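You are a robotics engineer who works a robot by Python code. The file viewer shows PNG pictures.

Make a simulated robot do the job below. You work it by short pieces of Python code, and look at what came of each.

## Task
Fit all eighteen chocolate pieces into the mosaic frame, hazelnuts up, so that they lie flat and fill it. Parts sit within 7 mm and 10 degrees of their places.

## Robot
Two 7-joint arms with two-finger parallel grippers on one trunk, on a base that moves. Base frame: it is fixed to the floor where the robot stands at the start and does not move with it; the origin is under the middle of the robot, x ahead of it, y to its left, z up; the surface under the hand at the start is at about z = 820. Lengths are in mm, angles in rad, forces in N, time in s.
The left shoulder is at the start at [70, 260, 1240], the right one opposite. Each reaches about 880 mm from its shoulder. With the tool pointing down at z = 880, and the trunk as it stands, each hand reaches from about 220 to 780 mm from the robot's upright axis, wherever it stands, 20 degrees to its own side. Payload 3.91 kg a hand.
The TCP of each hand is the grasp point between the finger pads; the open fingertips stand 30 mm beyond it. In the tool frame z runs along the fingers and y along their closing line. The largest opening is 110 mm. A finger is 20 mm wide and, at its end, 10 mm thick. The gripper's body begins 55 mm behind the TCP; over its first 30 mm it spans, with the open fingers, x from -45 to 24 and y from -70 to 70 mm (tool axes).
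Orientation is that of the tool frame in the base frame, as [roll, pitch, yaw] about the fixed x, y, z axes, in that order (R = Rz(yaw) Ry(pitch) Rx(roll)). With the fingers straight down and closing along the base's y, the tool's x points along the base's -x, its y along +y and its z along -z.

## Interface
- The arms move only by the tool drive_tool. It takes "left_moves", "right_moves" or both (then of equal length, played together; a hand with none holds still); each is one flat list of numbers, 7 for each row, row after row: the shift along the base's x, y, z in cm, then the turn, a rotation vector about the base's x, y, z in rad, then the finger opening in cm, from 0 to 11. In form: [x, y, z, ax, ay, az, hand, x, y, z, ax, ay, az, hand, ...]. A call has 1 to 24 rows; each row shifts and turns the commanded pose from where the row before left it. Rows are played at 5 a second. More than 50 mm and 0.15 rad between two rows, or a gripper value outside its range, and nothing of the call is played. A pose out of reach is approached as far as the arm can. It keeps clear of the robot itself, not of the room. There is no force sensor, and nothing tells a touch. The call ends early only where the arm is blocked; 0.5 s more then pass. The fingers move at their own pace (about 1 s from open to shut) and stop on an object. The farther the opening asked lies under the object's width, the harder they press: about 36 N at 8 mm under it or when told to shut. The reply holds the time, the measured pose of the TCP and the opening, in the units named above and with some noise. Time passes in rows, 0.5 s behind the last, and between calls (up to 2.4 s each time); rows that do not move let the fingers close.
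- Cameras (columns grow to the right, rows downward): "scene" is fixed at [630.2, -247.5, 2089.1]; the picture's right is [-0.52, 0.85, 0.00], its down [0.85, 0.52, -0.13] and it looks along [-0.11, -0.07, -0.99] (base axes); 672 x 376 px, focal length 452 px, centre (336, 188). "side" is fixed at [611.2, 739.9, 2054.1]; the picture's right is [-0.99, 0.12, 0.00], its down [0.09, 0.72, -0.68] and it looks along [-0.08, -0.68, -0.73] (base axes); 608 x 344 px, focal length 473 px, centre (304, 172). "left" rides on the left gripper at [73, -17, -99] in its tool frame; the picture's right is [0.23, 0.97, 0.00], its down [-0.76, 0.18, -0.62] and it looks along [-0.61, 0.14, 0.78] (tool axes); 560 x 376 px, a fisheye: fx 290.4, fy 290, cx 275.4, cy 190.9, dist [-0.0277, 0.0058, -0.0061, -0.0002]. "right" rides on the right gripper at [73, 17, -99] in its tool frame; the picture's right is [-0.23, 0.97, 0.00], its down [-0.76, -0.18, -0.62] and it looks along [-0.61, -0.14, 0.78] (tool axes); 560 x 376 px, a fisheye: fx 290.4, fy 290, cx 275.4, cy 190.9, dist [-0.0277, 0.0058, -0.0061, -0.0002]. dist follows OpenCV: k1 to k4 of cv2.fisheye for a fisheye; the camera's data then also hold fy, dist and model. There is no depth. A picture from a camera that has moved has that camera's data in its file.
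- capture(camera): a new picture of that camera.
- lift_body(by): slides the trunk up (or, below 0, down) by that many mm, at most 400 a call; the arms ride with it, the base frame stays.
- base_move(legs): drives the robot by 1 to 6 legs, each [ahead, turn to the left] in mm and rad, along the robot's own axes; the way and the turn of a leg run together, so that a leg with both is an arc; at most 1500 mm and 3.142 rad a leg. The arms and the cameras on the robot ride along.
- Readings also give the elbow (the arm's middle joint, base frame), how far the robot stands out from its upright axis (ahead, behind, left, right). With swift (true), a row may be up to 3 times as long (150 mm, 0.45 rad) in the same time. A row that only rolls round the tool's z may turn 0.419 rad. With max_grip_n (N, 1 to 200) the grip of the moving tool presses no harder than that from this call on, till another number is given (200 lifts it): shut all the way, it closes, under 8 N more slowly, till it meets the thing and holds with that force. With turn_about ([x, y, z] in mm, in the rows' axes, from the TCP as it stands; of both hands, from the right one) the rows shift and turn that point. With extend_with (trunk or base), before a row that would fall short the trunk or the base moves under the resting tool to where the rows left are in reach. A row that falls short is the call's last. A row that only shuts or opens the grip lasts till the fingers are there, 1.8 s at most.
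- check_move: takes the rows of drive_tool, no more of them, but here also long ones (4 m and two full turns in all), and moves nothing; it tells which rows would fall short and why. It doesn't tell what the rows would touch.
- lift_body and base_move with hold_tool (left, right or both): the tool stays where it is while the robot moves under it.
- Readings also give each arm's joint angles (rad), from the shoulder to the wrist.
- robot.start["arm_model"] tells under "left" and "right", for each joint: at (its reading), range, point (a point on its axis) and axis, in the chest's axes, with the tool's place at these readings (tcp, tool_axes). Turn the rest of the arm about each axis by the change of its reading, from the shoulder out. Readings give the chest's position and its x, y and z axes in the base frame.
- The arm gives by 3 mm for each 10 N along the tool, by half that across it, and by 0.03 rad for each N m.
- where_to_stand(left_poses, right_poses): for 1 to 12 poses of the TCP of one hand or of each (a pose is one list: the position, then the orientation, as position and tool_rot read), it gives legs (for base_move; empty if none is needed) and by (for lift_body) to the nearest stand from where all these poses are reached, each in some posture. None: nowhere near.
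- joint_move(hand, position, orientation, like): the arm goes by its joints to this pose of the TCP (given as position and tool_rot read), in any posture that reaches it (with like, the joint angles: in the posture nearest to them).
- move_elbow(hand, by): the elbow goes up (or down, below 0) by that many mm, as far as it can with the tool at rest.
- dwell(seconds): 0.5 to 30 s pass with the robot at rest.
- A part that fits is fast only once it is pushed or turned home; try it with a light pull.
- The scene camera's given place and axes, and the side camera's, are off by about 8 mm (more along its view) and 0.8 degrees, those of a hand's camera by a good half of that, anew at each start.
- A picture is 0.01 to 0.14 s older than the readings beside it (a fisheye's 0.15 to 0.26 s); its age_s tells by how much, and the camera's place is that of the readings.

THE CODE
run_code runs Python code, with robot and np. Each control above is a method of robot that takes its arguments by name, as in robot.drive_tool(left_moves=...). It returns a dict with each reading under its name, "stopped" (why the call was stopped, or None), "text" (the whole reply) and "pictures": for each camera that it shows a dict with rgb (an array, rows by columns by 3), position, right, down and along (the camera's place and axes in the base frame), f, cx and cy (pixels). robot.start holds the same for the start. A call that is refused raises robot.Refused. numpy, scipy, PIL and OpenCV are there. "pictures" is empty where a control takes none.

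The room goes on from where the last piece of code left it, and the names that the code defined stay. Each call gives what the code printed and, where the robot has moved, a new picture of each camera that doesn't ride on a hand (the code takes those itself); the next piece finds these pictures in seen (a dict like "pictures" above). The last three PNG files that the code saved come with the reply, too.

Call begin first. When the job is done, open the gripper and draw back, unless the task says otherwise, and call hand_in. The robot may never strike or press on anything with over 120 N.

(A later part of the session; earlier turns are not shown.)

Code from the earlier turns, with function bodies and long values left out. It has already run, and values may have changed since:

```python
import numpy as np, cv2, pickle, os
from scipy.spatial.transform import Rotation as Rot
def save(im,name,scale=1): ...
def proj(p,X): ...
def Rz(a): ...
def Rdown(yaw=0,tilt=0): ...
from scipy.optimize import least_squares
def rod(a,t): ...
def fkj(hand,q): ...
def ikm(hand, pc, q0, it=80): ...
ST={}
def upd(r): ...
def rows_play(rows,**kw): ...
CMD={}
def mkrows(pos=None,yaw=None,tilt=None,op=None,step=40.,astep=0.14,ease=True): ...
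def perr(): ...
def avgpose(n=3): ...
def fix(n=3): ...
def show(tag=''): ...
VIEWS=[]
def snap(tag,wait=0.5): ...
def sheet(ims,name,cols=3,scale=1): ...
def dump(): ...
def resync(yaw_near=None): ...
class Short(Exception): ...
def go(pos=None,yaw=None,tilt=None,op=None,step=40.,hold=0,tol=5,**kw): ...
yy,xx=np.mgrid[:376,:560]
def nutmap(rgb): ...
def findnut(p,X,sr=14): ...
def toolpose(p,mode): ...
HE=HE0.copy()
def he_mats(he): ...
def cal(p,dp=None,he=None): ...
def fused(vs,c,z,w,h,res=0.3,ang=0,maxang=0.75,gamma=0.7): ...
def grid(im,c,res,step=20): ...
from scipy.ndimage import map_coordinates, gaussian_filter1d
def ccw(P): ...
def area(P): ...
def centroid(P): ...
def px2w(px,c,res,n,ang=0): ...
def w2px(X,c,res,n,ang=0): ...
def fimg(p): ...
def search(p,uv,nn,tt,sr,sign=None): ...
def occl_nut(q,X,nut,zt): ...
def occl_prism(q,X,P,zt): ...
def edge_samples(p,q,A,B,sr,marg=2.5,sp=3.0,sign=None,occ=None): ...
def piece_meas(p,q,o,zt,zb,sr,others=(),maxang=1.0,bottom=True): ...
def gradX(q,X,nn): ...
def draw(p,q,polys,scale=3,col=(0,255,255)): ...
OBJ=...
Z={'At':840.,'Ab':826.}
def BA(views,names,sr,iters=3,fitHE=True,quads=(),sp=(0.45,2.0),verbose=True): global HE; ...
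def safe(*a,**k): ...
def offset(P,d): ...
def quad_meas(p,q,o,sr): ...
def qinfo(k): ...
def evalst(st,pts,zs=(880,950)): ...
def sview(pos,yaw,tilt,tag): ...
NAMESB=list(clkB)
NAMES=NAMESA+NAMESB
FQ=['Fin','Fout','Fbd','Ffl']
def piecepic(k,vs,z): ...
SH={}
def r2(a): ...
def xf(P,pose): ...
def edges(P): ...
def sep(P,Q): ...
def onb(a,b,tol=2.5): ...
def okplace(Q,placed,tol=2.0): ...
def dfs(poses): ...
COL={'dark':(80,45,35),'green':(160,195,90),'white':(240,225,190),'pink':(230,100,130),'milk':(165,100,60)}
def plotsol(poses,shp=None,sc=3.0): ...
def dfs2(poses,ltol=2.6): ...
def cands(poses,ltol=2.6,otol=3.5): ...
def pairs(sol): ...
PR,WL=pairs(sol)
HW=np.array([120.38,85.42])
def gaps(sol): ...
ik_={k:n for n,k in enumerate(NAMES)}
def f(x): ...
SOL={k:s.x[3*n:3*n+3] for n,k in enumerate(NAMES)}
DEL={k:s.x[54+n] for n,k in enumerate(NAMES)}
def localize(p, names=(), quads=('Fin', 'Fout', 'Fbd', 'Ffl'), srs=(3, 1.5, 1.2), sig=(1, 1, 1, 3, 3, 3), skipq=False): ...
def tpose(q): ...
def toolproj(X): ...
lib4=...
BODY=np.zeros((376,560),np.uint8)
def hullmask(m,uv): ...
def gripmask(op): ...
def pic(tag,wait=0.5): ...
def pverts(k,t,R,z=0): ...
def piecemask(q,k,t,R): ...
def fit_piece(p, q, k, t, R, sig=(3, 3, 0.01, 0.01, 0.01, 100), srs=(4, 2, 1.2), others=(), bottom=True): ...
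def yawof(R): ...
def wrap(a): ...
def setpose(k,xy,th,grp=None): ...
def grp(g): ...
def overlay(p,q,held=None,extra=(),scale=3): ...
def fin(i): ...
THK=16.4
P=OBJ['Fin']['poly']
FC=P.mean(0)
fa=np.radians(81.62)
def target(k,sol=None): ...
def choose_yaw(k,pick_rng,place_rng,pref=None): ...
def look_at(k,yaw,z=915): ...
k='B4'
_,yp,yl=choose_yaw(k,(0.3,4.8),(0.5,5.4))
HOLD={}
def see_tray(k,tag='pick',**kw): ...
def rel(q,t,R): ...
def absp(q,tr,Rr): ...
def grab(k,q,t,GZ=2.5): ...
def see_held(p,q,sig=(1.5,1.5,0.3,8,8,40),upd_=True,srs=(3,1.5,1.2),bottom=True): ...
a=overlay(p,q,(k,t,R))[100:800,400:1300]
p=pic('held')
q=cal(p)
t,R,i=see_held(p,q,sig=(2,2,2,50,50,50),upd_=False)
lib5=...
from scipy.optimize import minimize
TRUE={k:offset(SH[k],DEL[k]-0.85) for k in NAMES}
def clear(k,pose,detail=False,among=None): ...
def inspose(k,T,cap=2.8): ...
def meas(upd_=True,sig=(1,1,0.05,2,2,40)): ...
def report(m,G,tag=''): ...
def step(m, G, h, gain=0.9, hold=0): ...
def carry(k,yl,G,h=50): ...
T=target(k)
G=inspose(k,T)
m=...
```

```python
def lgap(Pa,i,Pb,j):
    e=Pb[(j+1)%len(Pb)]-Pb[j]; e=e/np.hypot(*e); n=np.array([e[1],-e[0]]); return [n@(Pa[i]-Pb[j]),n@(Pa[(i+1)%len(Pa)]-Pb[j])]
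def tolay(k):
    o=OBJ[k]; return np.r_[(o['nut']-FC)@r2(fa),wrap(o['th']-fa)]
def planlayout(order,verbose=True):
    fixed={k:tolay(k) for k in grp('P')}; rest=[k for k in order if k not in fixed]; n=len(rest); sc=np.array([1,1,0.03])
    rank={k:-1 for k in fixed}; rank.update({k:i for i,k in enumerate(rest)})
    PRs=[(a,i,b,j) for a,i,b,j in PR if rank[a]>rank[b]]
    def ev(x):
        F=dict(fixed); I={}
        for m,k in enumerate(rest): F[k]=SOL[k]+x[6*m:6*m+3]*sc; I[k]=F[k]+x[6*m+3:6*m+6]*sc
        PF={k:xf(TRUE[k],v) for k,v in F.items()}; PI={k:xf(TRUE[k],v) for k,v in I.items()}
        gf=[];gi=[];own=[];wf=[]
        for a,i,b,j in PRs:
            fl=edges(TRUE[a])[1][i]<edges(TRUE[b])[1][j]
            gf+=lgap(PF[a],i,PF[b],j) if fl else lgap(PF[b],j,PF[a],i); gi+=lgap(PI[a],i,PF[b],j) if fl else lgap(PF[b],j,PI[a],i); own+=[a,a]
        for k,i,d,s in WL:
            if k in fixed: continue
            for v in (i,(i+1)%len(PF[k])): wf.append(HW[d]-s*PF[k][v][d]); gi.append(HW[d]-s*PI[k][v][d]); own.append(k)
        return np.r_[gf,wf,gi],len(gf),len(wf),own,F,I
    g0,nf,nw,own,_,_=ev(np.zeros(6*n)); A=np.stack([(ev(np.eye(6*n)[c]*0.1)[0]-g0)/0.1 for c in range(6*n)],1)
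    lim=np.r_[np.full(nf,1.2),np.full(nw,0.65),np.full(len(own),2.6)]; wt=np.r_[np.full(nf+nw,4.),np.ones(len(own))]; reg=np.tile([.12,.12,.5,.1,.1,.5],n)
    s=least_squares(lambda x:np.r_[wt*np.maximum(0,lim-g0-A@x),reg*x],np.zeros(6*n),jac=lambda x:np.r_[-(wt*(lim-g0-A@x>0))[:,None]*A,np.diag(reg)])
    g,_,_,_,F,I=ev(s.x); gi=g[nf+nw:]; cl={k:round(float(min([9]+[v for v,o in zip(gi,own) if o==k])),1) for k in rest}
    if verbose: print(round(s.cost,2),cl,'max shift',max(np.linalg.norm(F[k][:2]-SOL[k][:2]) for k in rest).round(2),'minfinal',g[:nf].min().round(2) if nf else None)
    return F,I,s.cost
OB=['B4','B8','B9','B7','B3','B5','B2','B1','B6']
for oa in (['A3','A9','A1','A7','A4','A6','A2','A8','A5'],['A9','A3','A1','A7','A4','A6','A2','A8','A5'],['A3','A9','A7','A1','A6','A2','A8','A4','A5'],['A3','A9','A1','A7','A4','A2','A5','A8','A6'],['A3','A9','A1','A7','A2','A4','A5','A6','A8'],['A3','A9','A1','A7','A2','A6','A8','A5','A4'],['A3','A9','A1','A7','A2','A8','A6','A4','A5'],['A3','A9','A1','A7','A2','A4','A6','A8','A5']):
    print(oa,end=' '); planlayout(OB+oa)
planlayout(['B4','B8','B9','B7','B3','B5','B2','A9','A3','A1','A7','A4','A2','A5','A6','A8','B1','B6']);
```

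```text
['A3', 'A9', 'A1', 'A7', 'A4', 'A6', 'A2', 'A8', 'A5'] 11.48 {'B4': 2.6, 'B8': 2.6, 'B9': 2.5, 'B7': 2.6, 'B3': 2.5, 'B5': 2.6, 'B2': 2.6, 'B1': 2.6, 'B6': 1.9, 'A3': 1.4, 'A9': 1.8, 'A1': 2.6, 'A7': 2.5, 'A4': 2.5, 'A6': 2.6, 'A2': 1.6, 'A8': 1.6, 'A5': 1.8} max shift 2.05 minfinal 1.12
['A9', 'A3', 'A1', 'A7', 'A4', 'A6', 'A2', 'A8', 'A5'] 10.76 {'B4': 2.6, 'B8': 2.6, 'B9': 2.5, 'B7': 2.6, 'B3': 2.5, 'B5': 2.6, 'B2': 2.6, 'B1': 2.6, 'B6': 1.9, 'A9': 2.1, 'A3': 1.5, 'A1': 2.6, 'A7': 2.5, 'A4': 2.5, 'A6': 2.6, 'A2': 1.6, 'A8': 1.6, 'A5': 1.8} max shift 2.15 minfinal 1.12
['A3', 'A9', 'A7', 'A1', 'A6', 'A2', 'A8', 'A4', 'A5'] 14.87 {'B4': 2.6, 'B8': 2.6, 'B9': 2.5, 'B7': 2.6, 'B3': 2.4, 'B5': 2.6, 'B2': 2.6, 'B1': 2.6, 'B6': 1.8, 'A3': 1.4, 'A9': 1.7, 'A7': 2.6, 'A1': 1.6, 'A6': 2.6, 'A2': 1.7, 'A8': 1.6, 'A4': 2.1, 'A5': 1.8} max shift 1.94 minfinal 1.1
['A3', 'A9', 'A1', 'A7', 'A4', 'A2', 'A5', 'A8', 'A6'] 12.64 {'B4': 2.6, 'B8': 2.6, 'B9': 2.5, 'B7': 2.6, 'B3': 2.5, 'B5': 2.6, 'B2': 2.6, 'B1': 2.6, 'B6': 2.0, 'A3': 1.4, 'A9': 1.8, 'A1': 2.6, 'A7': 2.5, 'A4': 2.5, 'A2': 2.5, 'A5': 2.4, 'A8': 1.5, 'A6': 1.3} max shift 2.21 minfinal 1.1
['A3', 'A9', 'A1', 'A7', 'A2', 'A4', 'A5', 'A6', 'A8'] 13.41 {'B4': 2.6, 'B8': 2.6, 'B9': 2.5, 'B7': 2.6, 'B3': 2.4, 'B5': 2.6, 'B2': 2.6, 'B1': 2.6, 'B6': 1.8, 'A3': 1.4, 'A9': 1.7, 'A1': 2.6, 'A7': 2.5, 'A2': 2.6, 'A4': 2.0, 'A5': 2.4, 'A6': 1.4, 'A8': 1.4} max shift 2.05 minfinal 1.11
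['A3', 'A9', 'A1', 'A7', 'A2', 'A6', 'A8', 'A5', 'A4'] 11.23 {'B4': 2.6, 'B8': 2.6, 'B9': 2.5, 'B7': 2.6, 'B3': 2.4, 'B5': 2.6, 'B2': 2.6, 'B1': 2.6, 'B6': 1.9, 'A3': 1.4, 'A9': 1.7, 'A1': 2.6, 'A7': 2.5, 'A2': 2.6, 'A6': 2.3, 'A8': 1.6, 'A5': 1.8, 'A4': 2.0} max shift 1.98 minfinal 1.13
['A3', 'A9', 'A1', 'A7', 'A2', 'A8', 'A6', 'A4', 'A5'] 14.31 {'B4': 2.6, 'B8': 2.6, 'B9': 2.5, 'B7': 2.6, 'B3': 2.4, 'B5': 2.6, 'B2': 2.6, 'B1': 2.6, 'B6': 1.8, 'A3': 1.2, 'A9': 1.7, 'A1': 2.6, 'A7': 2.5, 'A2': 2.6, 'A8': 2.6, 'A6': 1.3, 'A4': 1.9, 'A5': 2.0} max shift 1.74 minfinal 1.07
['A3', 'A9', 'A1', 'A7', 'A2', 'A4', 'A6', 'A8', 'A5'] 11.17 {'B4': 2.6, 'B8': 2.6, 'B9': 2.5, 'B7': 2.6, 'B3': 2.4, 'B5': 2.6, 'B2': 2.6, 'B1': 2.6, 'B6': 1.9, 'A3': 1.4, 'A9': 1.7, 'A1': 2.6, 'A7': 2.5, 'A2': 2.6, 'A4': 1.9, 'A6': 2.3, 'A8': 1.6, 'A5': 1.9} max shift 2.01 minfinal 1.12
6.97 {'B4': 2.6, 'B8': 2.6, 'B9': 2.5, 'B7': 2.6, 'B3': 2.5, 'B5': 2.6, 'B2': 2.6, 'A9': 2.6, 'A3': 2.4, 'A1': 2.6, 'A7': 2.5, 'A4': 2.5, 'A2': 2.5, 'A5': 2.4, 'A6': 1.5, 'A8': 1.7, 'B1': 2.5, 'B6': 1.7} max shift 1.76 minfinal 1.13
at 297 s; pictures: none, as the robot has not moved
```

```python
ORDER=OB+['A9','A3','A1','A7','A4','A6','A2','A8','A5']
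def w_(v): return np.r_[FC+r2(fa)@v[:2],wrap(v[2]+fa)]
def goals(k):
    F,I,_=planlayout(ORDER,False); T=w_(F[k]); G=inspose(k,w_(I[k]),2.4)
    print('goal',k,'final',clear(k,T,True),'insert',clear(k,G,True)); return T,G
def seat(k,m,T,G,tol=0.45):
    for h,fr in ((9,0),(5,0.5),(3,1),(1.8,1)):
        g=G+(np.r_[(T-G)[:2],wrap(T[2]-G[2])])*fr; step(m,g,h); m=meas(); report(m,g)
        if abs(m['t'][2]-Z['Pt']-h)>2.2 or np.abs(m['i']['dt']).max()>0.8 or m['i']['inl']<0.45: raise RuntimeError('blocked?')
    for it in range(4):
        e=m['pose']-T
        if np.hypot(*e[:2])<tol and abs(wrap(e[2]))<0.01: break
        step(m,T,1.5,gain=0.8); m=meas(); report(m,T)
    step(m,T,-0.3,gain=0.5); m=meas(); report(m,T,'down')
    return m
def refit(p,ks,srs=(2.5,1.3,1.0),store=True,free=False):
    p['inframe']=[OBJ[u] for u in grp('P')]
    q=localize(p,[u for u in grp('P') if u not in ks],srs=(3,1.5,1.2) if len(grp('P'))<4 else (2.2,1.3,1.0)); out={}
    for u in ks:
        o=OBJ[u]; t,R,i=fit_piece(p,q,u,np.r_[o['nut'],Z['Pt']],Rz(o['th']),sig=(.7,.7,3,50,50,20) if free else (.7,.7,.01,.01,.01,20),srs=srs,others=[OBJ[v] for v in grp('P') if v!=u],bottom=len(grp('P'))<3)
        out[u]=(t,R,i)
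        if store and not free: setpose(u,t,yawof(R))
    return q,out
def release(k,m):
    go(op=24,hold=1); setpose(k,m['pose'],m['pose'][2],'P')
    go(CMD['p']+[0,0,18],step=9); go(CMD['p']+[0,0,30],op=70,step=20)
    p=pic('check'); q,o=refit(p,[k],free=True); t,R,i=o[k]; print('  free fit dz %.2f tilt %.0f %.0f'%(i['d'][2],*i['d'][3:5]),'sd',i['sd'][2:5].round(1))
    q,o=refit(p,[k]); t,R,i=o[k]; print('  placed',k,'shift at release',i['d'][[0,1,5]].round(2),fin(i),'clear',clear(k,np.r_[t[:2],yawof(R)],True),'vs nominal',(tolay(k)-SOL[k])[:2].round(1))
    HOLD.clear(); return p,q
T,G2=goals(k)
m=seat(k,m,T,G); a=overlay(m['p'],m['q'],(k,m['t'],m['R']))[100:800,400:1300]
p,q=release(k,m); save(np.concatenate([a,overlay(p,q)[0:700,400:1300]],1),'d.png')
```

```text
goal B4 final {'-L': 0.63, '+S': 0.61} insert {'-L': 3.61, '+S': 3.6}
   bottom+9.0 err(-0.49 -0.30 3) clr3.30 | cam n324 mad0.21 sd0.21 | held n197 inl0.86 mad0.20 d(0.01 -0.03 -0) tilt(-4 -6) op14.0
   bottom+4.2 err(0.47 0.43 1) clr2.59 | cam n329 mad0.22 sd0.20 | held n197 inl0.84 mad0.20 d(-0.03 0.04 -0) tilt(-4 -6) op14.0
   bottom+3.0 err(0.36 0.63 -1) clr0.85 | cam n324 mad0.20 sd0.20 | held n197 inl0.86 mad0.22 d(0.02 -0.02 1) tilt(-4 -6) op14.0
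   bottom+2.8 err(-0.25 0.11 -1) clr0.33 | cam n322 mad0.23 sd0.20 | held n197 inl0.80 mad0.19 d(-0.04 -0.05 -1) tilt(-3 -6) op14.0
  down bottom+1.2 err(0.12 -0.24 -3) clr0.50 | cam n325 mad0.22 sd0.20 | held n197 inl0.78 mad0.20 d(-0.05 -0.03 2) tilt(-3 -6) op14.0
  free fit dz 1.72 tilt -6 -5 sd [ 0.4 21.6 11.3]
  placed B4 shift at release [-0.55 -0.49 -2.11] n152 inl0.64 mad0.26 clear {'-L': -0.09, '+S': 0.17} vs nominal [-0.9  0.6]
at 306 s; pictures: scene, side, d.png
```

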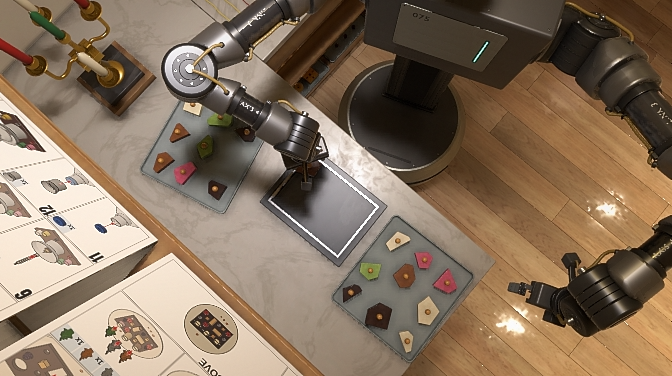

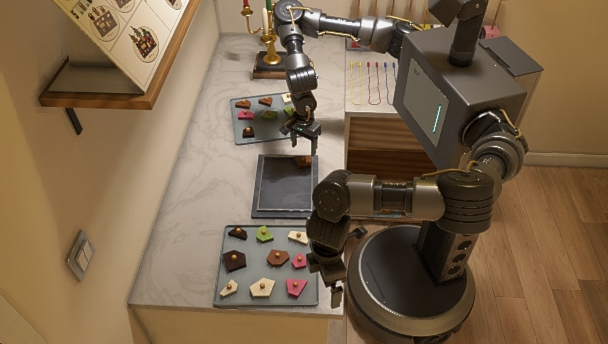

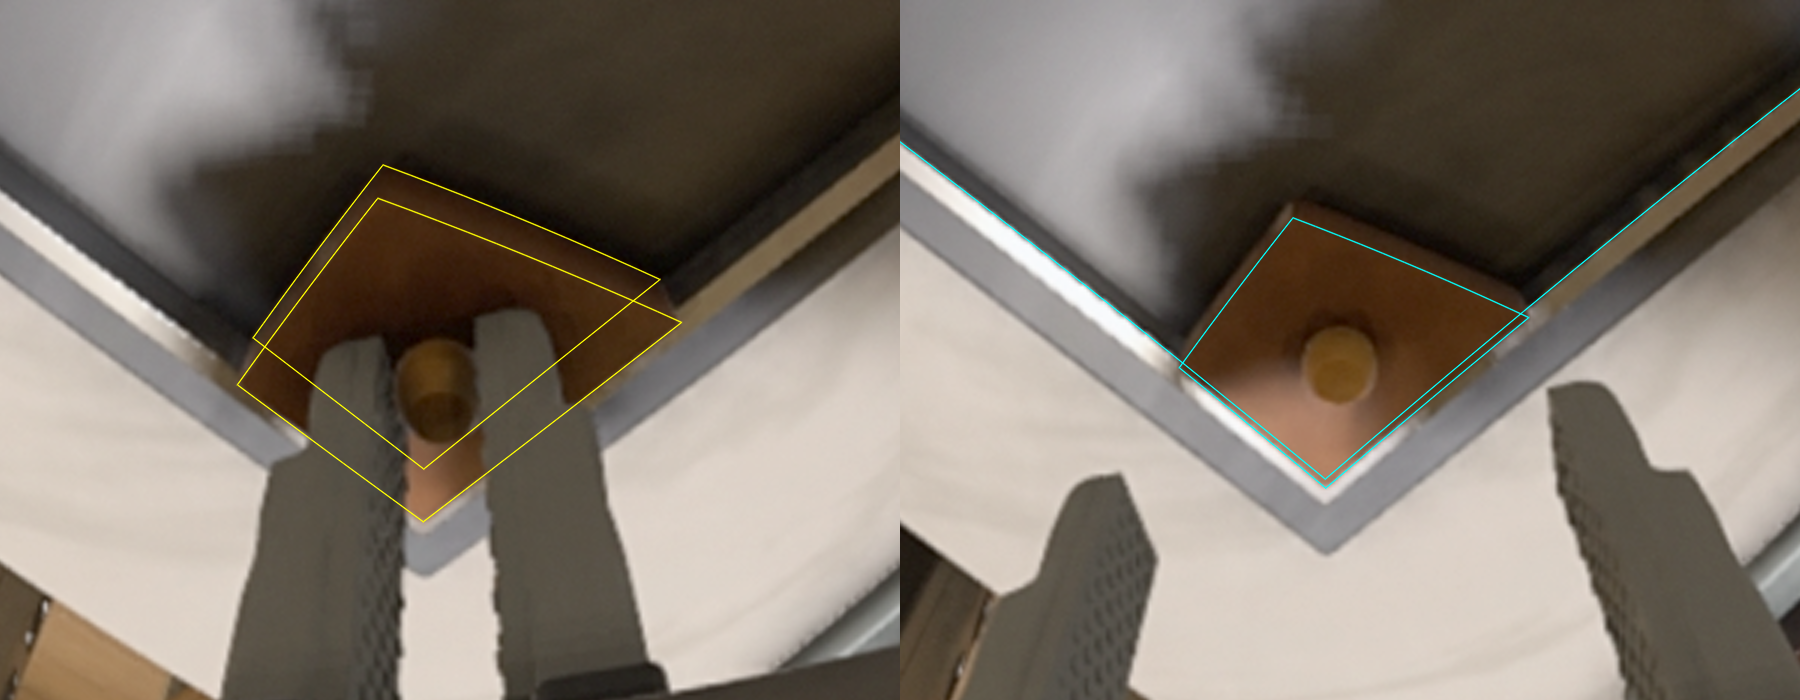

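```python
vs=[p]
for pos,yaw in [([500,-420,925],5.3),([480,-430,925],2.6),([460,-440,925],1.4),([470,-440,925],0.5),([530,-400,925],3.8),([520,-440,935],3.0)]:
    safe(pos,yaw,0,110); p=pic('P'); p['inframe']=[OBJ['B4']]; vs.append(p)
ZFIX=['At','Ab','Bt','Bb']
old=[p for p in VIEWS if p['tag'] in('F','F2')]
keep=OBJ['B4']['poly'].copy(); keepF={k_:OBJ[k_]['poly'].copy() for k_ in FQ}; keepZ=dict(Z)
for sr in (2.5,1.5,1.5): M=BA(old+vs,['B4'],sr,fitHE=False,quads=FQ)
for k_ in FQ: qinfo(k_)
Q=OBJ['B4']['poly']; print(((Q-FC)@r2(fa)),area(Q),area(keep))
sheet([overlay(p,cal(p),scale=2)[0:450,250:850] for p in vs[1:]],'s.png')
```

```text
HE [ 2.414 -0.794  5.466 -1.699 -5.007 -4.347] +- [0. 0. 0. 0. 0. 0.] {'At': np.float64(841.17), 'Ab': np.float64(824.7), 'Fr': np.float64(847.23), 'Fb': np.float64(833.85), 'Ff': np.float64(835.83), 'Bt': np.float64(841.31), 'Bb': np.float64(824.92), 'Pb': np.float64(836.3), 'Pt': np.float64(852.49)}
   board 3040 med -0.016 mad 0.168;   bot 197 med -0.053 mad 0.534;   far 661 med 0.023 mad 0.982;   floor 1753 med 0.002 mad 0.113;   in 3193 med 0.013 mad 0.137;   near 197 med 0.022 mad 0.37;   out 3296 med 0.002 mad 0.154; dp std [0.306 0.381 0.361 0.978 1.004 0.722]
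HE [ 2.414 -0.794  5.466 -1.699 -5.007 -4.347] +- [0. 0. 0. 0. 0. 0.] {'At': np.float64(841.17), 'Ab': np.float64(824.7), 'Fr': np.float64(847.24), 'Fb': np.float64(833.9), 'Ff': np.float64(835.82), 'Bt': np.float64(841.31), 'Bb': np.float64(824.92), 'Pb': np.float64(836.53), 'Pt': np.float64(852.73)}
   board 3056 med -0.004 mad 0.16;   bot 169 med -0.097 mad 0.304;   far 530 med 0.027 mad 0.407;   floor 1645 med 0.004 mad 0.103;   in 3200 med 0.016 mad 0.133;   near 178 med 0.034 mad 0.261;   out 3285 med 0.003 mad 0.146; dp std [0.289 0.373 0.359 0.937 0.913 0.689]
HE [ 2.414 -0.794  5.466 -1.699 -5.007 -4.347] +- [0. 0. 0. 0. 0. 0.] {'At': np.float64(841.17), 'Ab': np.float64(824.7), 'Fr': np.float64(847.24), 'Fb': np.float64(833.91), 'Ff': np.float64(835.81), 'Bt': np.float64(841.31), 'Bb': np.float64(824.92), 'Pb': np.float64(836.76), 'Pt': np.float64(852.91)}
   board 3047 med 0.0 mad 0.159;   bot 177 med -0.091 mad 0.304;   far 531 med 0.018 mad 0.383;   floor 1639 med 0.004 mad 0.102;   in 3198 med 0.013 mad 0.133;   near 181 med 0.009 mad 0.299;   out 3286 med 0.002 mad 0.144; dp std [0.289 0.374 0.378 0.941 0.909 0.713]
Fin [ 543.204 -353.692] [240.644 170.861 240.653 170.815] [81.609 81.593 81.62  81.596]
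Fout [ 543.368 -353.685] [251.582 182.215 252.327 182.172] [81.589 81.528 81.599 81.762]
Fbd [ 543.034 -353.631] [289.421 219.13  288.756 218.808] [81.591 81.648 81.655 81.473]
Ffl [ 543.196 -353.695] [241.413 171.269 241.269 171.083] [81.613 81.601 81.657 81.553]
[[ -74.507   84.184]
 [-119.887   84.481]
 [-120.031   22.121]
 [ -69.655   41.993]] 2525.860057129219 2520.467419824796
at 329 s; pictures: scene, side, s.png
```

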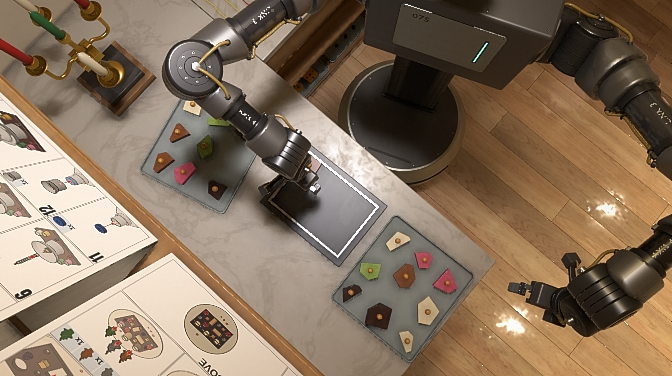

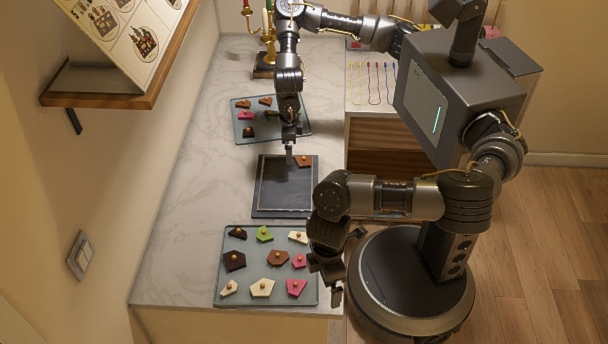

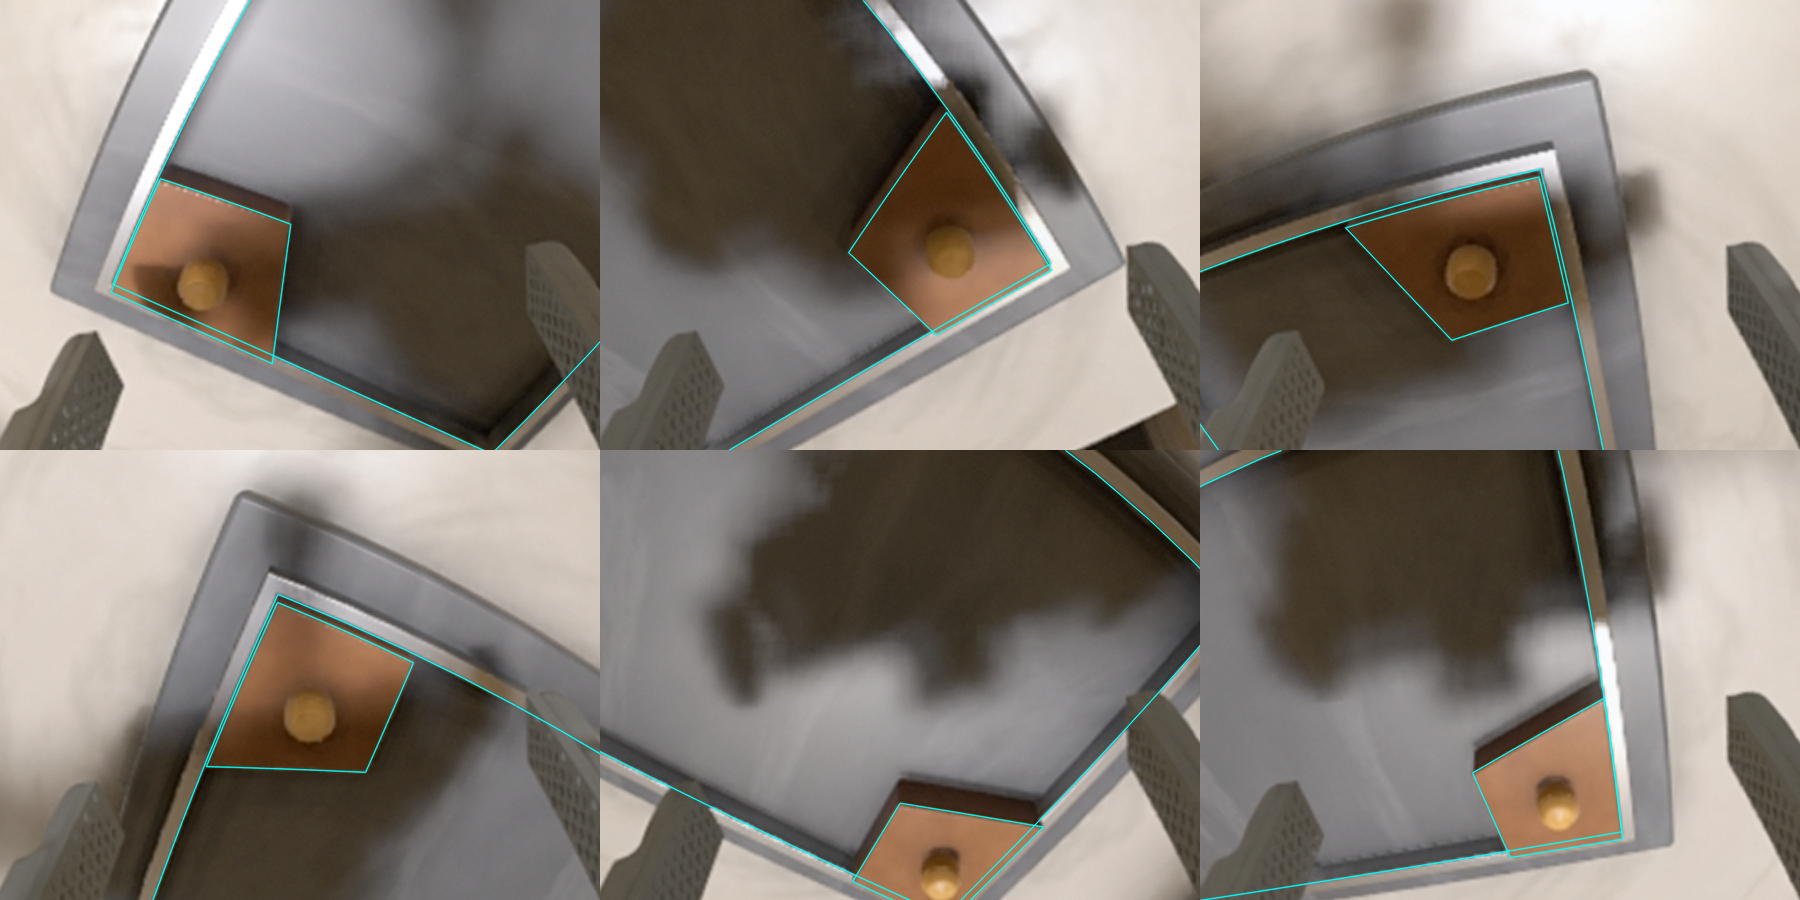

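```python
lib6=r'''
def rigid(k,Q):
    c=centroid(Q); A=SH[k]; B=Q-c; th=np.arctan2((A[:,0]*B[:,1]-A[:,1]*B[:,0]).sum(),(A*B).sum()); return np.r_[c,th]
def pick(k,yp):
    o=OBJ[k]
    go([*CMD['p'][:2],max(CMD['p'][2],935)],op=36)
    mid=np.array([560,-600.]) if o['nut'][1]<-780 else o['nut']
    go([*mid,935],yp,0,36)
    p,q,t,R,i=look_at(k,yp)
    if i['inl']<0.55 or np.abs(i['d'][:2]).max()>2.5:
        save(overlay(p,q,(k,t,R))[:850],'d.png'); raise RuntimeError('piece not where expected')
    setpose(k,t,yawof(R))
    p,q,t,R=grab(k,q,t)
    if not 12.5<ST['o']<16: raise RuntimeError('odd grip')
    go(CMD['p']+[0,0,25],step=12); p=pic('held'); q=cal(p); t,R,i=see_held(p,q,sig=(2,2,0.4,10,10,50),upd_=True); print('  lifted',ST['o'],i['dt'].round(2),i['dr'].round(0),fin(i))
    if i['inl']<0.5 or np.abs(i['dt']).max()>1.5:
        save(overlay(p,q,(k,t,R))[:850],'d.png'); raise RuntimeError('slipped?')
def hover(k,yl,G,need=0.9):
    carry(k,yl,G,h=42); m=meas(); report(m,G)
    for h in (32,25,20):
        step(m,G,h); m=meas(); report(m,G)
    cg=clear(k,G).min()
    for it in range(7):
        if clear(k,m['pose']).min()>max(need,min(cg-0.5,1.6)): break
        if it==3: step(m,G,27,gain=0.5); m=meas(); report(m,G)
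        step(m,G,19.5,gain=0.8); m=meas(); report(m,G)
    else: raise RuntimeError('not aligned')
    return m
def seat(k,m,T,G,tol=0.45):
    for h,fr in ((13,0),(8,0.2),(4.5,0.6),(2.5,1)):
        g=G+(np.r_[(T-G)[:2],wrap(T[2]-G[2])])*fr; step(m,g,h,gain=0.8); m=meas(); report(m,g)
        if abs(m['t'][2]-Z['Pt']-h)>2.0 or np.abs(m['i']['dt']).max()>0.8 or m['i']['inl']<0.4: raise RuntimeError('blocked?')
    for it in range(3):
        e=m['pose']-T
        if np.hypot(*e[:2])<tol and abs(wrap(e[2]))<0.012: break
        step(m,T,1.5,gain=0.7); m=meas(); report(m,T)
    step(m,T,-0.4,gain=0.5); m=meas(); report(m,T,'down')
    if m['t'][2]-Z['Pt']>0.9: step(m,T,-0.3,gain=0.3); m=meas(); report(m,T,'down')
    if m['t'][2]-Z['Pt']>1.3: raise RuntimeError('not down')
    return m
PICS={}
def do(k,pick_rng=None,place_rng=(0.5,5.4),pref=None):
    if pick_rng is None: pick_rng=(2.8,4.8) if OBJ[k]['nut'][1]<-780 else (0.4,4.8)
    _,yp,yl=choose_yaw(k,pick_rng,place_rng,pref); print(k,'yaws',round(yp,2),round(yl,2))
    T,G=goals(k); JOB.update(k=k,T=T,G=G,yl=yl)
    try:
        pick(k,yp)
        if OBJ[k]['nut'][1]<-780: go([*CMD['p'][:2],940],step=25); go([560,-620,940],step=30)
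        m=hover(k,yl,G); m=seat(k,m,T,G)
    except RuntimeError:
        if 'm' in HOLD: m=HOLD['m']; save(overlay(m['p'],m['q'],(k,m['t'],m['R']))[:900],'d.png')
        raise
    a=overlay(m['p'],m['q'],(k,m['t'],m['R']))[100:800,400:1300]
    p,q=release(k,m); save(np.concatenate([a,overlay(p,q)[0:700,400:1300]],1),k+'.png')
JOB={}
'''
open('lib6.py','w').write(lib6); exec(lib6)
v=rigid('B4',OBJ['B4']['poly']); Z.update(Pt=852.8,Pb=836.4); setpose('B4',v,v[2]); FC=OBJ['Fin']['poly'].mean(0); fa=np.radians(81.605)
print(clear('B4',v,True))
do('B8')
```

```text
{'-L': 0.33, '+S': 0.83}
B8 yaws 4.75 3.72
goal B8 final {'-L': 0.62, 'B4': 1.11} insert {'-L': 3.65, 'B4': 3.69}
look B8 dp [ 0.8 -0.4 -0.5  1.6  0.1  2.7] moved [  0.19  -0.44 -25.02] n112 inl0.89 mad0.24 tool-cmd [ 0.7 -1.2  0.2  6.7  1.4  4.6]
  nut in tool [-0.5  -0.11 43.2 ] n150 inl0.64 mad0.38
  nut in tool [ 0.15  0.63 32.84] n146 inl0.82 mad0.25
  gripped 14.3 nut in tool [ 0.02  0.15 32.5 ] turned 32.8 n182 inl0.80 mad0.32 [0.06 0.06 0.01 0.01 0.01 3.94]
  lifted 14.3 [-0.25 -0.26  0.87] [-17.  13.  20.] n181 inl0.90 mad0.23
   bottom+41.8 err(0.56 -1.02 21) clr2.63 | cam n375 mad0.11 sd0.21 | held n183 inl0.72 mad0.37 d(-0.18 0.13 -17) tilt(-18 10) op14.3
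   bottom+32.3 err(-0.21 -0.19 2) clr3.39 | cam n366 mad0.11 sd0.20 | held n183 inl0.69 mad0.32 d(-0.01 -0.01 1) tilt(-18 11) op14.3
   bottom+25.4 err(0.13 -0.09 -19) clr3.27 | cam n346 mad0.11 sd0.19 | held n180 inl0.73 mad0.31 d(-0.11 -0.01 12) tilt(-19 12) op14.3
   bottom+19.3 err(-0.37 0.18 -1) clr3.38 | cam n331 mad0.11 sd0.20 | held n180 inl0.76 mad0.27 d(-0.01 0.00 -0) tilt(-20 12) op14.3
   bottom+13.8 err(0.11 0.20 -2) clr3.84 | cam n313 mad0.12 sd0.20 | held n180 inl0.75 mad0.24 d(-0.07 0.03 2) tilt(-21 12) op14.3
   bottom+8.3 err(-0.73 0.34 8) clr2.40 | cam n306 mad0.10 sd0.19 | held n180 inl0.66 mad0.27 d(-0.01 -0.02 -2) tilt(-22 13) op14.3
   bottom+4.2 err(0.46 0.29 -4) clr2.17 | cam n292 mad0.12 sd0.18 | held n179 inl0.63 mad0.40 d(0.26 -0.14 1) tilt(-22 13) op14.3
   bottom+2.8 err(1.18 0.55 -5) clr1.30 | cam n286 mad0.13 sd0.18 | held n180 inl0.81 mad0.23 d(0.42 -0.21 1) tilt(-22 15) op14.3
   bottom+1.4 err(0.60 0.11 2) clr0.82 | cam n282 mad0.12 sd0.18 | held n180 inl0.83 mad0.25 d(0.04 0.02 2) tilt(-21 16) op14.3
   bottom+1.4 err(0.55 0.11 3) clr0.80 | cam n282 mad0.11 sd0.18 | held n182 inl0.82 mad0.25 d(-0.02 -0.01 -1) tilt(-21 16) op14.3
   bottom+1.2 err(0.10 0.16 3) clr0.79 | cam n283 mad0.12 sd0.18 | held n182 inl0.82 mad0.25 d(0.02 -0.00 -0) tilt(-20 16) op14.4
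  down bottom-0.3 err(-0.08 0.02 -3) clr0.60 | cam n280 mad0.13 sd0.18 | held n182 inl0.80 mad0.26 d(-0.01 0.04 -2) tilt(-21 16) op14.4
  free fit dz -0.17 tilt -31 20 sd [ 0.7 19.3 13.7]
  placed B8 shift at release [ 0.05 -0.21 -4.25] n121 inl0.80 mad0.37 clear {'-L': 0.38, 'B4': 1.11} vs nominal [-0.4  0.4]
at 366 s; pictures: scene, side, B8.png
```

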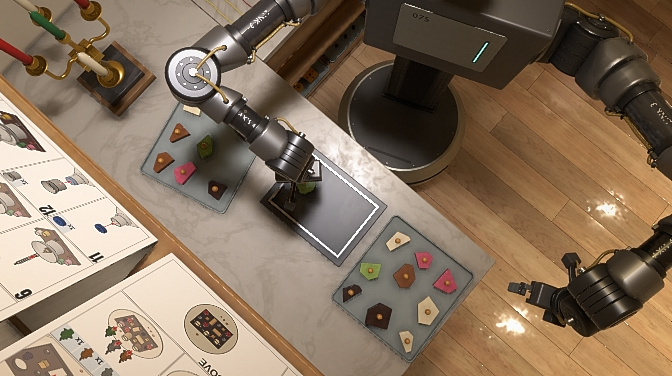

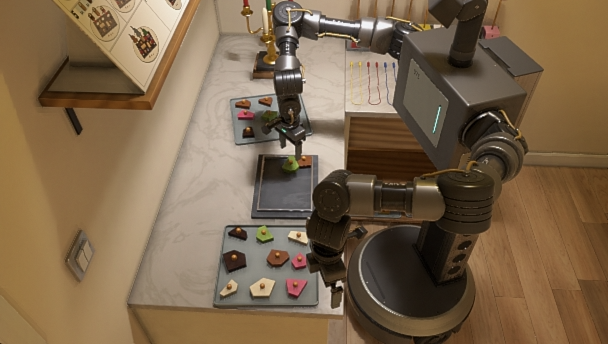

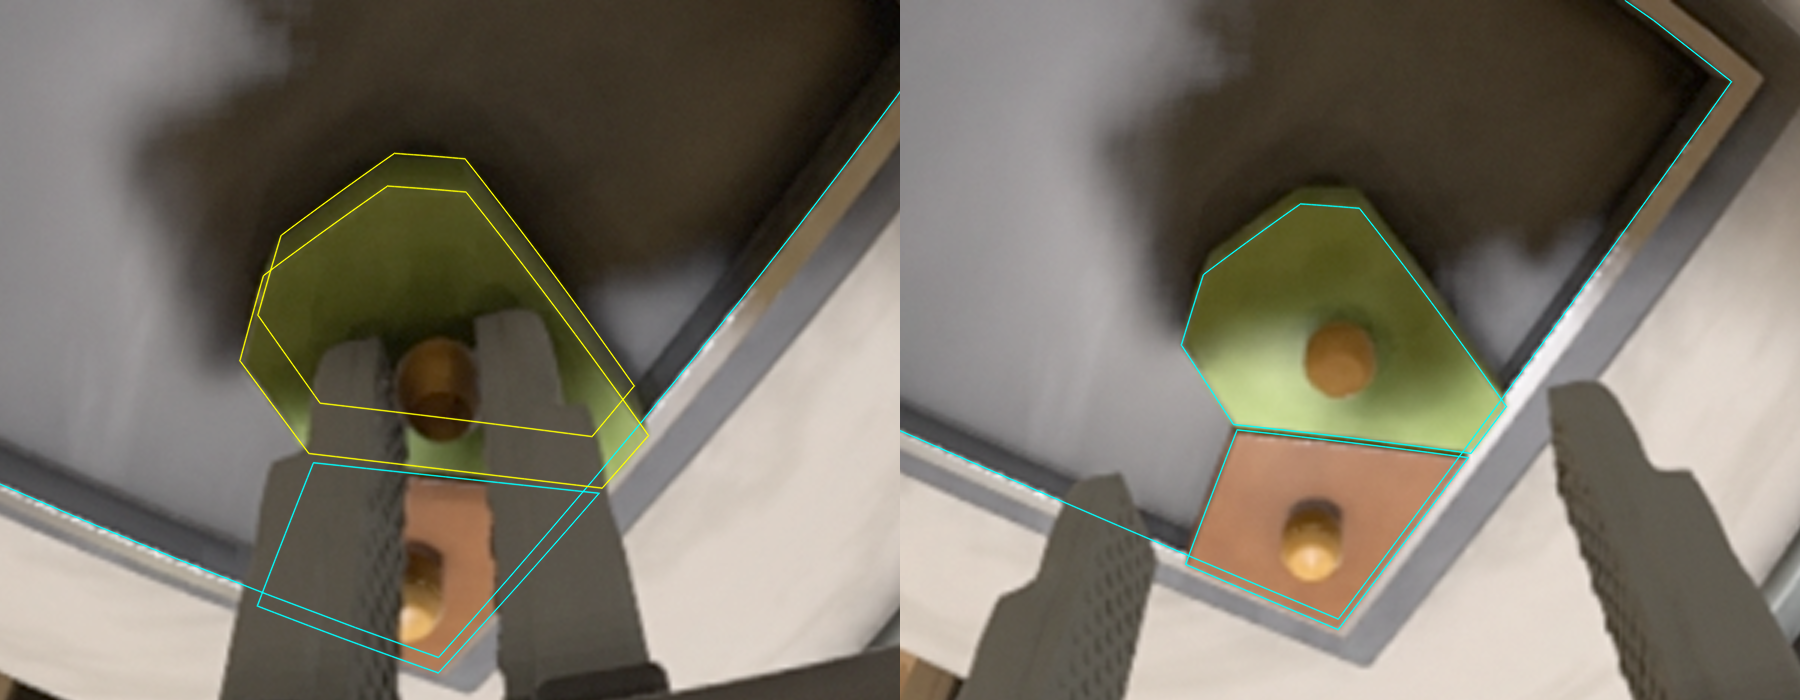

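```python
import copy
GAM=None
def search(p,uv,nn,tt,sr,sign=None):
    ts=np.arange(-sr-3,sr+3.01,0.25); f=p['rgb']
    pr=0
    for o in (-1,0,1):
        P=uv[:,None]+nn[:,None]*ts[None,:,None]+tt[:,None]*o
        pr=pr+np.stack([map_coordinates(f[...,c],[P[...,1],P[...,0]],output=np.float32,order=1,mode='nearest') for c in range(3)],-1)/3
    def grad(x):
        gv=gaussian_filter1d(x,2.0,axis=1,order=1)*4
        return np.linalg.norm(gv,axis=-1) if sign is None else np.maximum(0,gv@np.array(sign,float))
    g=grad(np.sqrt(pr+6)*20)
    g2=g*np.exp(-0.5*(ts/(sr*1.2))**2)
    ok=np.zeros_like(g,bool); ok[:,1:-1]=(g[:,1:-1]>=g[:,:-2])&(g[:,1:-1]>g[:,2:]); ok&=np.abs(ts)<=sr+0.25
    k=np.argmax(g2*ok,1); i=np.arange(len(k)); good=ok[i,k]; k=np.clip(k,6,len(ts)-7); gw=g[i,k]
    if GAM is not None:
        g=grad((pr+6)**GAM)
        for it in range(4): k=k+np.argmax(np.stack([g[i,k-1],g[i,k],g[i,k+1]],1),1)-1
    a,b,c=g[i,k-1],g[i,k],g[i,k+1]; d=0.5*(a-c)/np.minimum(a-2*b+c,-1e-6)
    return ts[k]+0.25*np.clip(d,-1,1),gw*good
MOD=pickle.load(open('model.pkl','rb'))
def tilefit(SHx):
    global SH
    keep=SH; SH=SHx
    wl=np.array([min(1,edges(SH[a])[1][i]/30) for a,i,b,j in PR])[:,None]
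    def f(x):
        g,gw=gaps({k:x[3*n:3*n+3] for n,k in enumerate(NAMES)}); d=x[54:]
        return np.r_[((g-np.array([d[ik_[a]]+d[ik_[b]] for a,i,b,j in PR])[:,None])*0.7*wl).ravel(),(gw-np.array([d[ik_[w[0]]] for w in WL])[:,None]).ravel(),0.7*(d-d.mean())]
    s=least_squares(f,np.r_[np.concatenate([SOL[k] for k in NAMES]),np.full(18,.87)]); SH=keep
    return s
liveOBJ=OBJ; liveZ=dict(Z); liveHE=HE.copy(); RES={}
ALLV=[p for p in VIEWS if p['tag'] in('A','B','F','F2')]; livedp={p['id']:p['dp'].copy() for p in ALLV}
for GAM in (1.0,2.0):
    OBJ={k:dict(v) for k,v in liveOBJ.items()}
    for k in NAMES: OBJ[k].update(poly=MOD['poly'][k].copy(),nut=centroid(MOD['poly'][k]),grp=k[0])
    ZFIX=['Pt','Pb']
    for sr in (2.5,1.5,1.5): M=BA(ALLV,NAMES,sr,quads=FQ,verbose=sr==2.5)
    M=BA(ALLV,NAMES,1.5,quads=FQ)
    SHx={k:OBJ[k]['poly']-centroid(OBJ[k]['poly']) for k in NAMES}; s=tilefit(SHx); d=s.x[54:]
    print(GAM,'tile res',s.fun.std().round(3),'DEL',d.mean().round(2),d.std().round(2),{c:np.mean([d[ik_[k]] for k in NAMES if OBJ[k]['col']==c]).round(2) for c in COL})
    for k in FQ: qinfo(k)
    RES[GAM]=dict(OBJ=OBJ,Z=dict(Z),HE=HE.copy(),SH=SHx,s=s)
    Z.update(liveZ); HE=liveHE.copy()
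    for p in ALLV: p['dp']=livedp[p['id']].copy()
OBJ=liveOBJ; GAM=None
```

```text
HE [ 2.362 -0.85   5.328 -1.396 -4.823 -4.339] +- [0.068 0.069 0.661 0.271 0.29  0.288] {'At': np.float64(841.29), 'Ab': np.float64(824.53), 'Fr': np.float64(847.43), 'Fb': np.float64(834.18), 'Ff': np.float64(835.96), 'Bt': np.float64(841.6), 'Bb': np.float64(824.85), 'Pb': np.float64(836.4), 'Pt': np.float64(852.8)}
   board 2555 med -0.021 mad 0.175;   bot 7340 med -0.018 mad 0.186;   far 11225 med -0.005 mad 0.144;   floor 1608 med 0.009 mad 0.114;   in 3073 med 0.004 mad 0.128;   near 7564 med 0.011 mad 0.204;   out 3098 med 0.003 mad 0.134; dp std [0.377 0.442 0.413 1.22  1.148 0.955]
HE [ 2.364 -0.844  5.427 -1.425 -4.835 -4.333] +- [0.07  0.071 0.666 0.279 0.297 0.293] {'At': np.float64(841.22), 'Ab': np.float64(824.49), 'Fr': np.float64(847.36), 'Fb': np.float64(834.16), 'Ff': np.float64(835.9), 'Bt': np.float64(841.49), 'Bb': np.float64(824.78), 'Pb': np.float64(836.4), 'Pt': np.float64(852.8)}
   board 2513 med -0.006 mad 0.171;   bot 7192 med -0.012 mad 0.18;   far 11168 med -0.003 mad 0.139;   floor 1513 med 0.014 mad 0.103;   in 3069 med 0.013 mad 0.122;   near 7631 med 0.01 mad 0.2;   out 3086 med 0.001 mad 0.127; dp std [0.361 0.419 0.392 1.071 1.032 0.918]
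1.0 tile res 0.074 DEL 0.88 0.14 {'dark': np.float64(1.02), 'green': np.float64(0.91), 'white': np.float64(0.69), 'pink': np.float64(0.82), 'milk': np.float64(0.94)}
Fin [ 543.166 -353.564] [240.873 171.04  240.997 171.073] [81.63  81.592 81.622 81.634]
Fout [ 543.304 -353.558] [251.733 182.063 252.106 182.028] [81.584 81.636 81.592 81.753]
Fbd [ 543.017 -353.47 ] [289.165 218.955 288.986 218.688] [81.642 81.547 81.695 81.5  ]
Ffl [ 543.189 -353.542] [241.333 171.163 241.299 170.966] [81.632 81.584 81.678 81.572]
HE [ 2.298 -0.901  5.231 -1.06  -4.717 -4.271] +- [0.068 0.069 0.661 0.271 0.291 0.288] {'At': np.float64(841.41), 'Ab': np.float64(824.12), 'Fr': np.float64(847.51), 'Fb': np.float64(834.31), 'Ff': np.float64(836.04), 'Bt': np.float64(842.0), 'Bb': np.float64(824.58), 'Pb': np.float64(836.4), 'Pt': np.float64(852.8)}
   board 2555 med -0.034 mad 0.182;   bot 7340 med -0.039 mad 0.239;   far 11225 med -0.008 mad 0.153;   floor 1608 med 0.017 mad 0.126;   in 3073 med -0.012 mad 0.126;   near 7564 med 0.03 mad 0.225;   out 3098 med 0.01 mad 0.117; dp std [0.381 0.439 0.423 1.129 1.106 1.026]
HE [ 2.307 -0.903  5.341 -1.123 -4.681 -4.291] +- [0.07  0.071 0.665 0.28  0.298 0.293] {'At': np.float64(841.37), 'Ab': np.float64(824.09), 'Fr': np.float64(847.47), 'Fb': np.float64(834.3), 'Ff': np.float64(835.95), 'Bt': np.float64(841.85), 'Bb': np.float64(824.48), 'Pb': np.float64(836.4), 'Pt': np.float64(852.8)}
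   board 2516 med -0.005 mad 0.162;   bot 7231 med -0.02 mad 0.226;   far 11102 med -0.002 mad 0.141;   floor 1549 med 0.023 mad 0.121;   in 3070 med 0.008 mad 0.124;   near 7661 med 0.014 mad 0.213;   out 3063 med -0.001 mad 0.111; dp std [0.365 0.415 0.4   0.993 1.01  0.961]
2.0 tile res 0.066 DEL 0.94 0.09 {'dark': np.float64(0.95), 'green': np.float64(1.05), 'white': np.float64(0.87), 'pink': np.float64(0.97), 'milk': np.float64(0.88)}
Fin [ 543.148 -353.578] [241.236 171.476 241.353 171.48 ] [81.617 81.606 81.616 81.646]
Fout [ 543.309 -353.57 ] [251.313 181.618 251.688 181.588] [81.592 81.585 81.599 81.703]
Fbd [ 543.044 -353.487] [289.346 219.288 289.254 218.792] [81.637 81.542 81.735 81.517]
Ffl [ 543.249 -353.53 ] [240.986 170.895 240.997 170.653] [81.617 81.563 81.675 81.566]
at 366 s; pictures: none, as the robot has not moved
```

```python
GAM=1.5
a,b=RES[1.0],RES[2.0]
HE=(a['HE']+b['HE'])/2; Tc,Rc=he_mats(HE)
for k in Z:
    if k[0]!='P': Z[k]=(a['Z'][k]+b['Z'][k])/2
for k in FQ: OBJ[k]['poly']=(a['OBJ'][k]['poly']+b['OBJ'][k]['poly'])/2
for k in NAMES:
    P=(a['OBJ'][k]['poly']+b['OBJ'][k]['poly'])/2; SH[k]=P-centroid(P)
    if OBJ[k]['grp']=='P': setpose(k,OBJ[k]['nut'],OBJ[k]['th'])
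    else: setpose(k,centroid(P),0.)
FC=OBJ['Fin']['poly'].mean(0); fa=np.radians(81.62); HW=np.array([120.55,85.6]); THK=17.0; print(Z)
s=tilefit(SH); SOL={k:s.x[3*n:3*n+3] for n,k in enumerate(NAMES)}; DEL={k:s.x[54+n] for n,k in enumerate(NAMES)}; print(np.round(s.x[54:],2),s.fun.std())
TRUE={k:offset(SH[k],DEL[k]-0.95) for k in NAMES}
Z['Pt']=853.1; Z['Pb']=Z['Pt']-THK
hv=[p for p in VIEWS if p['tag'] in('held','place')]
hv8=hv[[i for i,p in enumerate(hv) if p['tag']=='held'][2]:]
q=cal(hv8[0]); t=np.r_[centroid(MOD['poly']['B8']),Z['Bt']]; t,R,i=fit_piece(hv8[0],q,'B8',t,np.eye(3)); tr0,Rr0=rel(q,t,R); print(tr0)
for p in hv8:
    q=cal(p); t,R=absp(q,tr0,Rr0); out=[]
    for kw in (dict(sig=(2,2,.01,.01,.01,60),bottom=True),dict(sig=(2,2,.01,.01,.01,60),bottom=False),dict(sig=(2,2,2,40,40,60),bottom=True)):
        t1,R1,i=fit_piece(p,q,'B8',t,R,srs=(3,1.5,1.2),**kw); tr,Rr=rel(q,t1,R1); out.append('%s %s %.2f'%((tr-tr0).round(2),(Rot.from_matrix(Rr@Rr0.T).as_rotvec()*1000).round(0),i['mad']))
    print(p['tag'],' | '.join(out))
sheet([overlay(p,cal(p),('B8',)+absp(cal(p),tr0,Rr0),scale=4)[250:800,750:1450] for p in (hv8[0],hv8[1],hv8[2],hv8[5])],'s.png',2)
```

```text
{'At': np.float64(841.2961035954484), 'Ab': np.float64(824.2875338524854), 'Fr': np.float64(847.4125385991678), 'Fb': np.float64(834.2293905374445), 'Ff': np.float64(835.9258651087387), 'Bt': np.float64(841.6708552094017), 'Bb': np.float64(824.6299354887494), 'Pb': 836.4, 'Pt': 852.8}
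[0.93 0.89 0.82 0.94 0.92 1.2  0.85 0.89 0.94 0.98 0.92 0.94 0.91 1.07 1.03 1.01 1.11 0.76] 0.0676623554733531
[ 0.043 -0.073 32.145]
held [-0.01 -0.01 -0.  ] [-0. -0.  0.] 0.35 | [-0.13 -0.01 -0.  ] [-0. -0.  9.] 0.30 | [-0.51 -0.28  1.81] [-14.  12.   0.] 0.17
held [0.11 0.03 0.  ] [-0.  0.  2.] 0.26 | [ 0.   -0.07  0.  ] [-0.  0.  2.] 0.15 | [-0.23 -0.16  1.15] [-16.  13.   2.] 0.13
place [0.07 0.12 0.  ] [  0.   0. -15.] 0.22 | [0.02 0.11 0.  ] [  0.   0. -18.] 0.13 | [-0.08  0.08  0.53] [-16.   9. -11.] 0.16
place [0.07 0.12 0.  ] [  0.   0. -13.] 0.22 | [0.03 0.12 0.  ] [  0.   0. -19.] 0.15 | [-0.18 -0.01  0.69] [-18.   8.  -2.] 0.17
place [-0.01  0.12  0.  ] [ 0.  0. -7.] 0.25 | [-0.09  0.08  0.  ] [  0.   0. -11.] 0.13 | [-0.22 -0.02  0.5 ] [-26.   3.  -1.] 0.20
place [0.02 0.14 0.  ] [ 0.  0. -5.] 0.28 | [-0.08  0.09  0.  ] [  0.   0. -11.] 0.14 | [-0.34 -0.02  0.9 ] [-18.   9.   1.] 0.16
place [-0.03  0.15  0.  ] [ 0.  0. -1.] 0.30 | [-0.19  0.08  0.  ] [ 0.  0. -2.] 0.25 | [-0.44  0.    0.99] [-17.   9.   1.] 0.18
place [0.09 0.01 0.  ] [ 0.  0. -6.] 0.31 | [-0.18 -0.02  0.  ] [ 0.  0. -9.] 0.33 | [-0.49 -0.03  1.02] [-18.  10.  -1.] 0.18
place [ 0.24 -0.09 -0.  ] [ 0.  0. -0.] 0.29 | [ 0.2  -0.24 -0.  ] [ 0.  0. -3.] 0.38 | [ 0.27 -0.29  0.41] [-39. -28.  -8.] 0.20
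place [ 0.26 -0.09 -0.  ] [-0. -0.  3.] 0.32 | [ 0.13 -0.23 -0.  ] [ 0.  0. -2.] 0.71 | [ 0.22 -0.27  0.5 ] [-33. -29.  -7.] 0.16
place [ 0.43 -0.08  0.  ] [-0. -0.  4.] 0.25 | [0.61 0.07 0.  ] [-0. -0. 18.] 0.28 | [ 0.26 -0.25  0.17] [-38. -33.  -6.] 0.20
place [ 0.38 -0.08  0.  ] [-0. -0.  3.] 0.24 | [ 0.52 -0.06  0.  ] [-0. -0.  9.] 0.31 | [ 0.26 -0.25  0.17] [-38. -33.  -7.] 0.25
place [ 0.4  -0.09  0.  ] [-0. -0.  4.] 0.27 | [0.61 0.03 0.  ] [-0. -0. 15.] 0.31 | [ 0.28 -0.24  0.08] [-40. -38.  -8.] 0.23
place [ 0.31 -0.07  0.  ] [-0. -0.  5.] 0.24 | [0.5  0.07 0.  ] [-0. -0. 15.] 0.35 | [ 0.09 -0.3   0.94] [-25. -22.  -5.] 0.15
at 366 s; pictures: s.png
```

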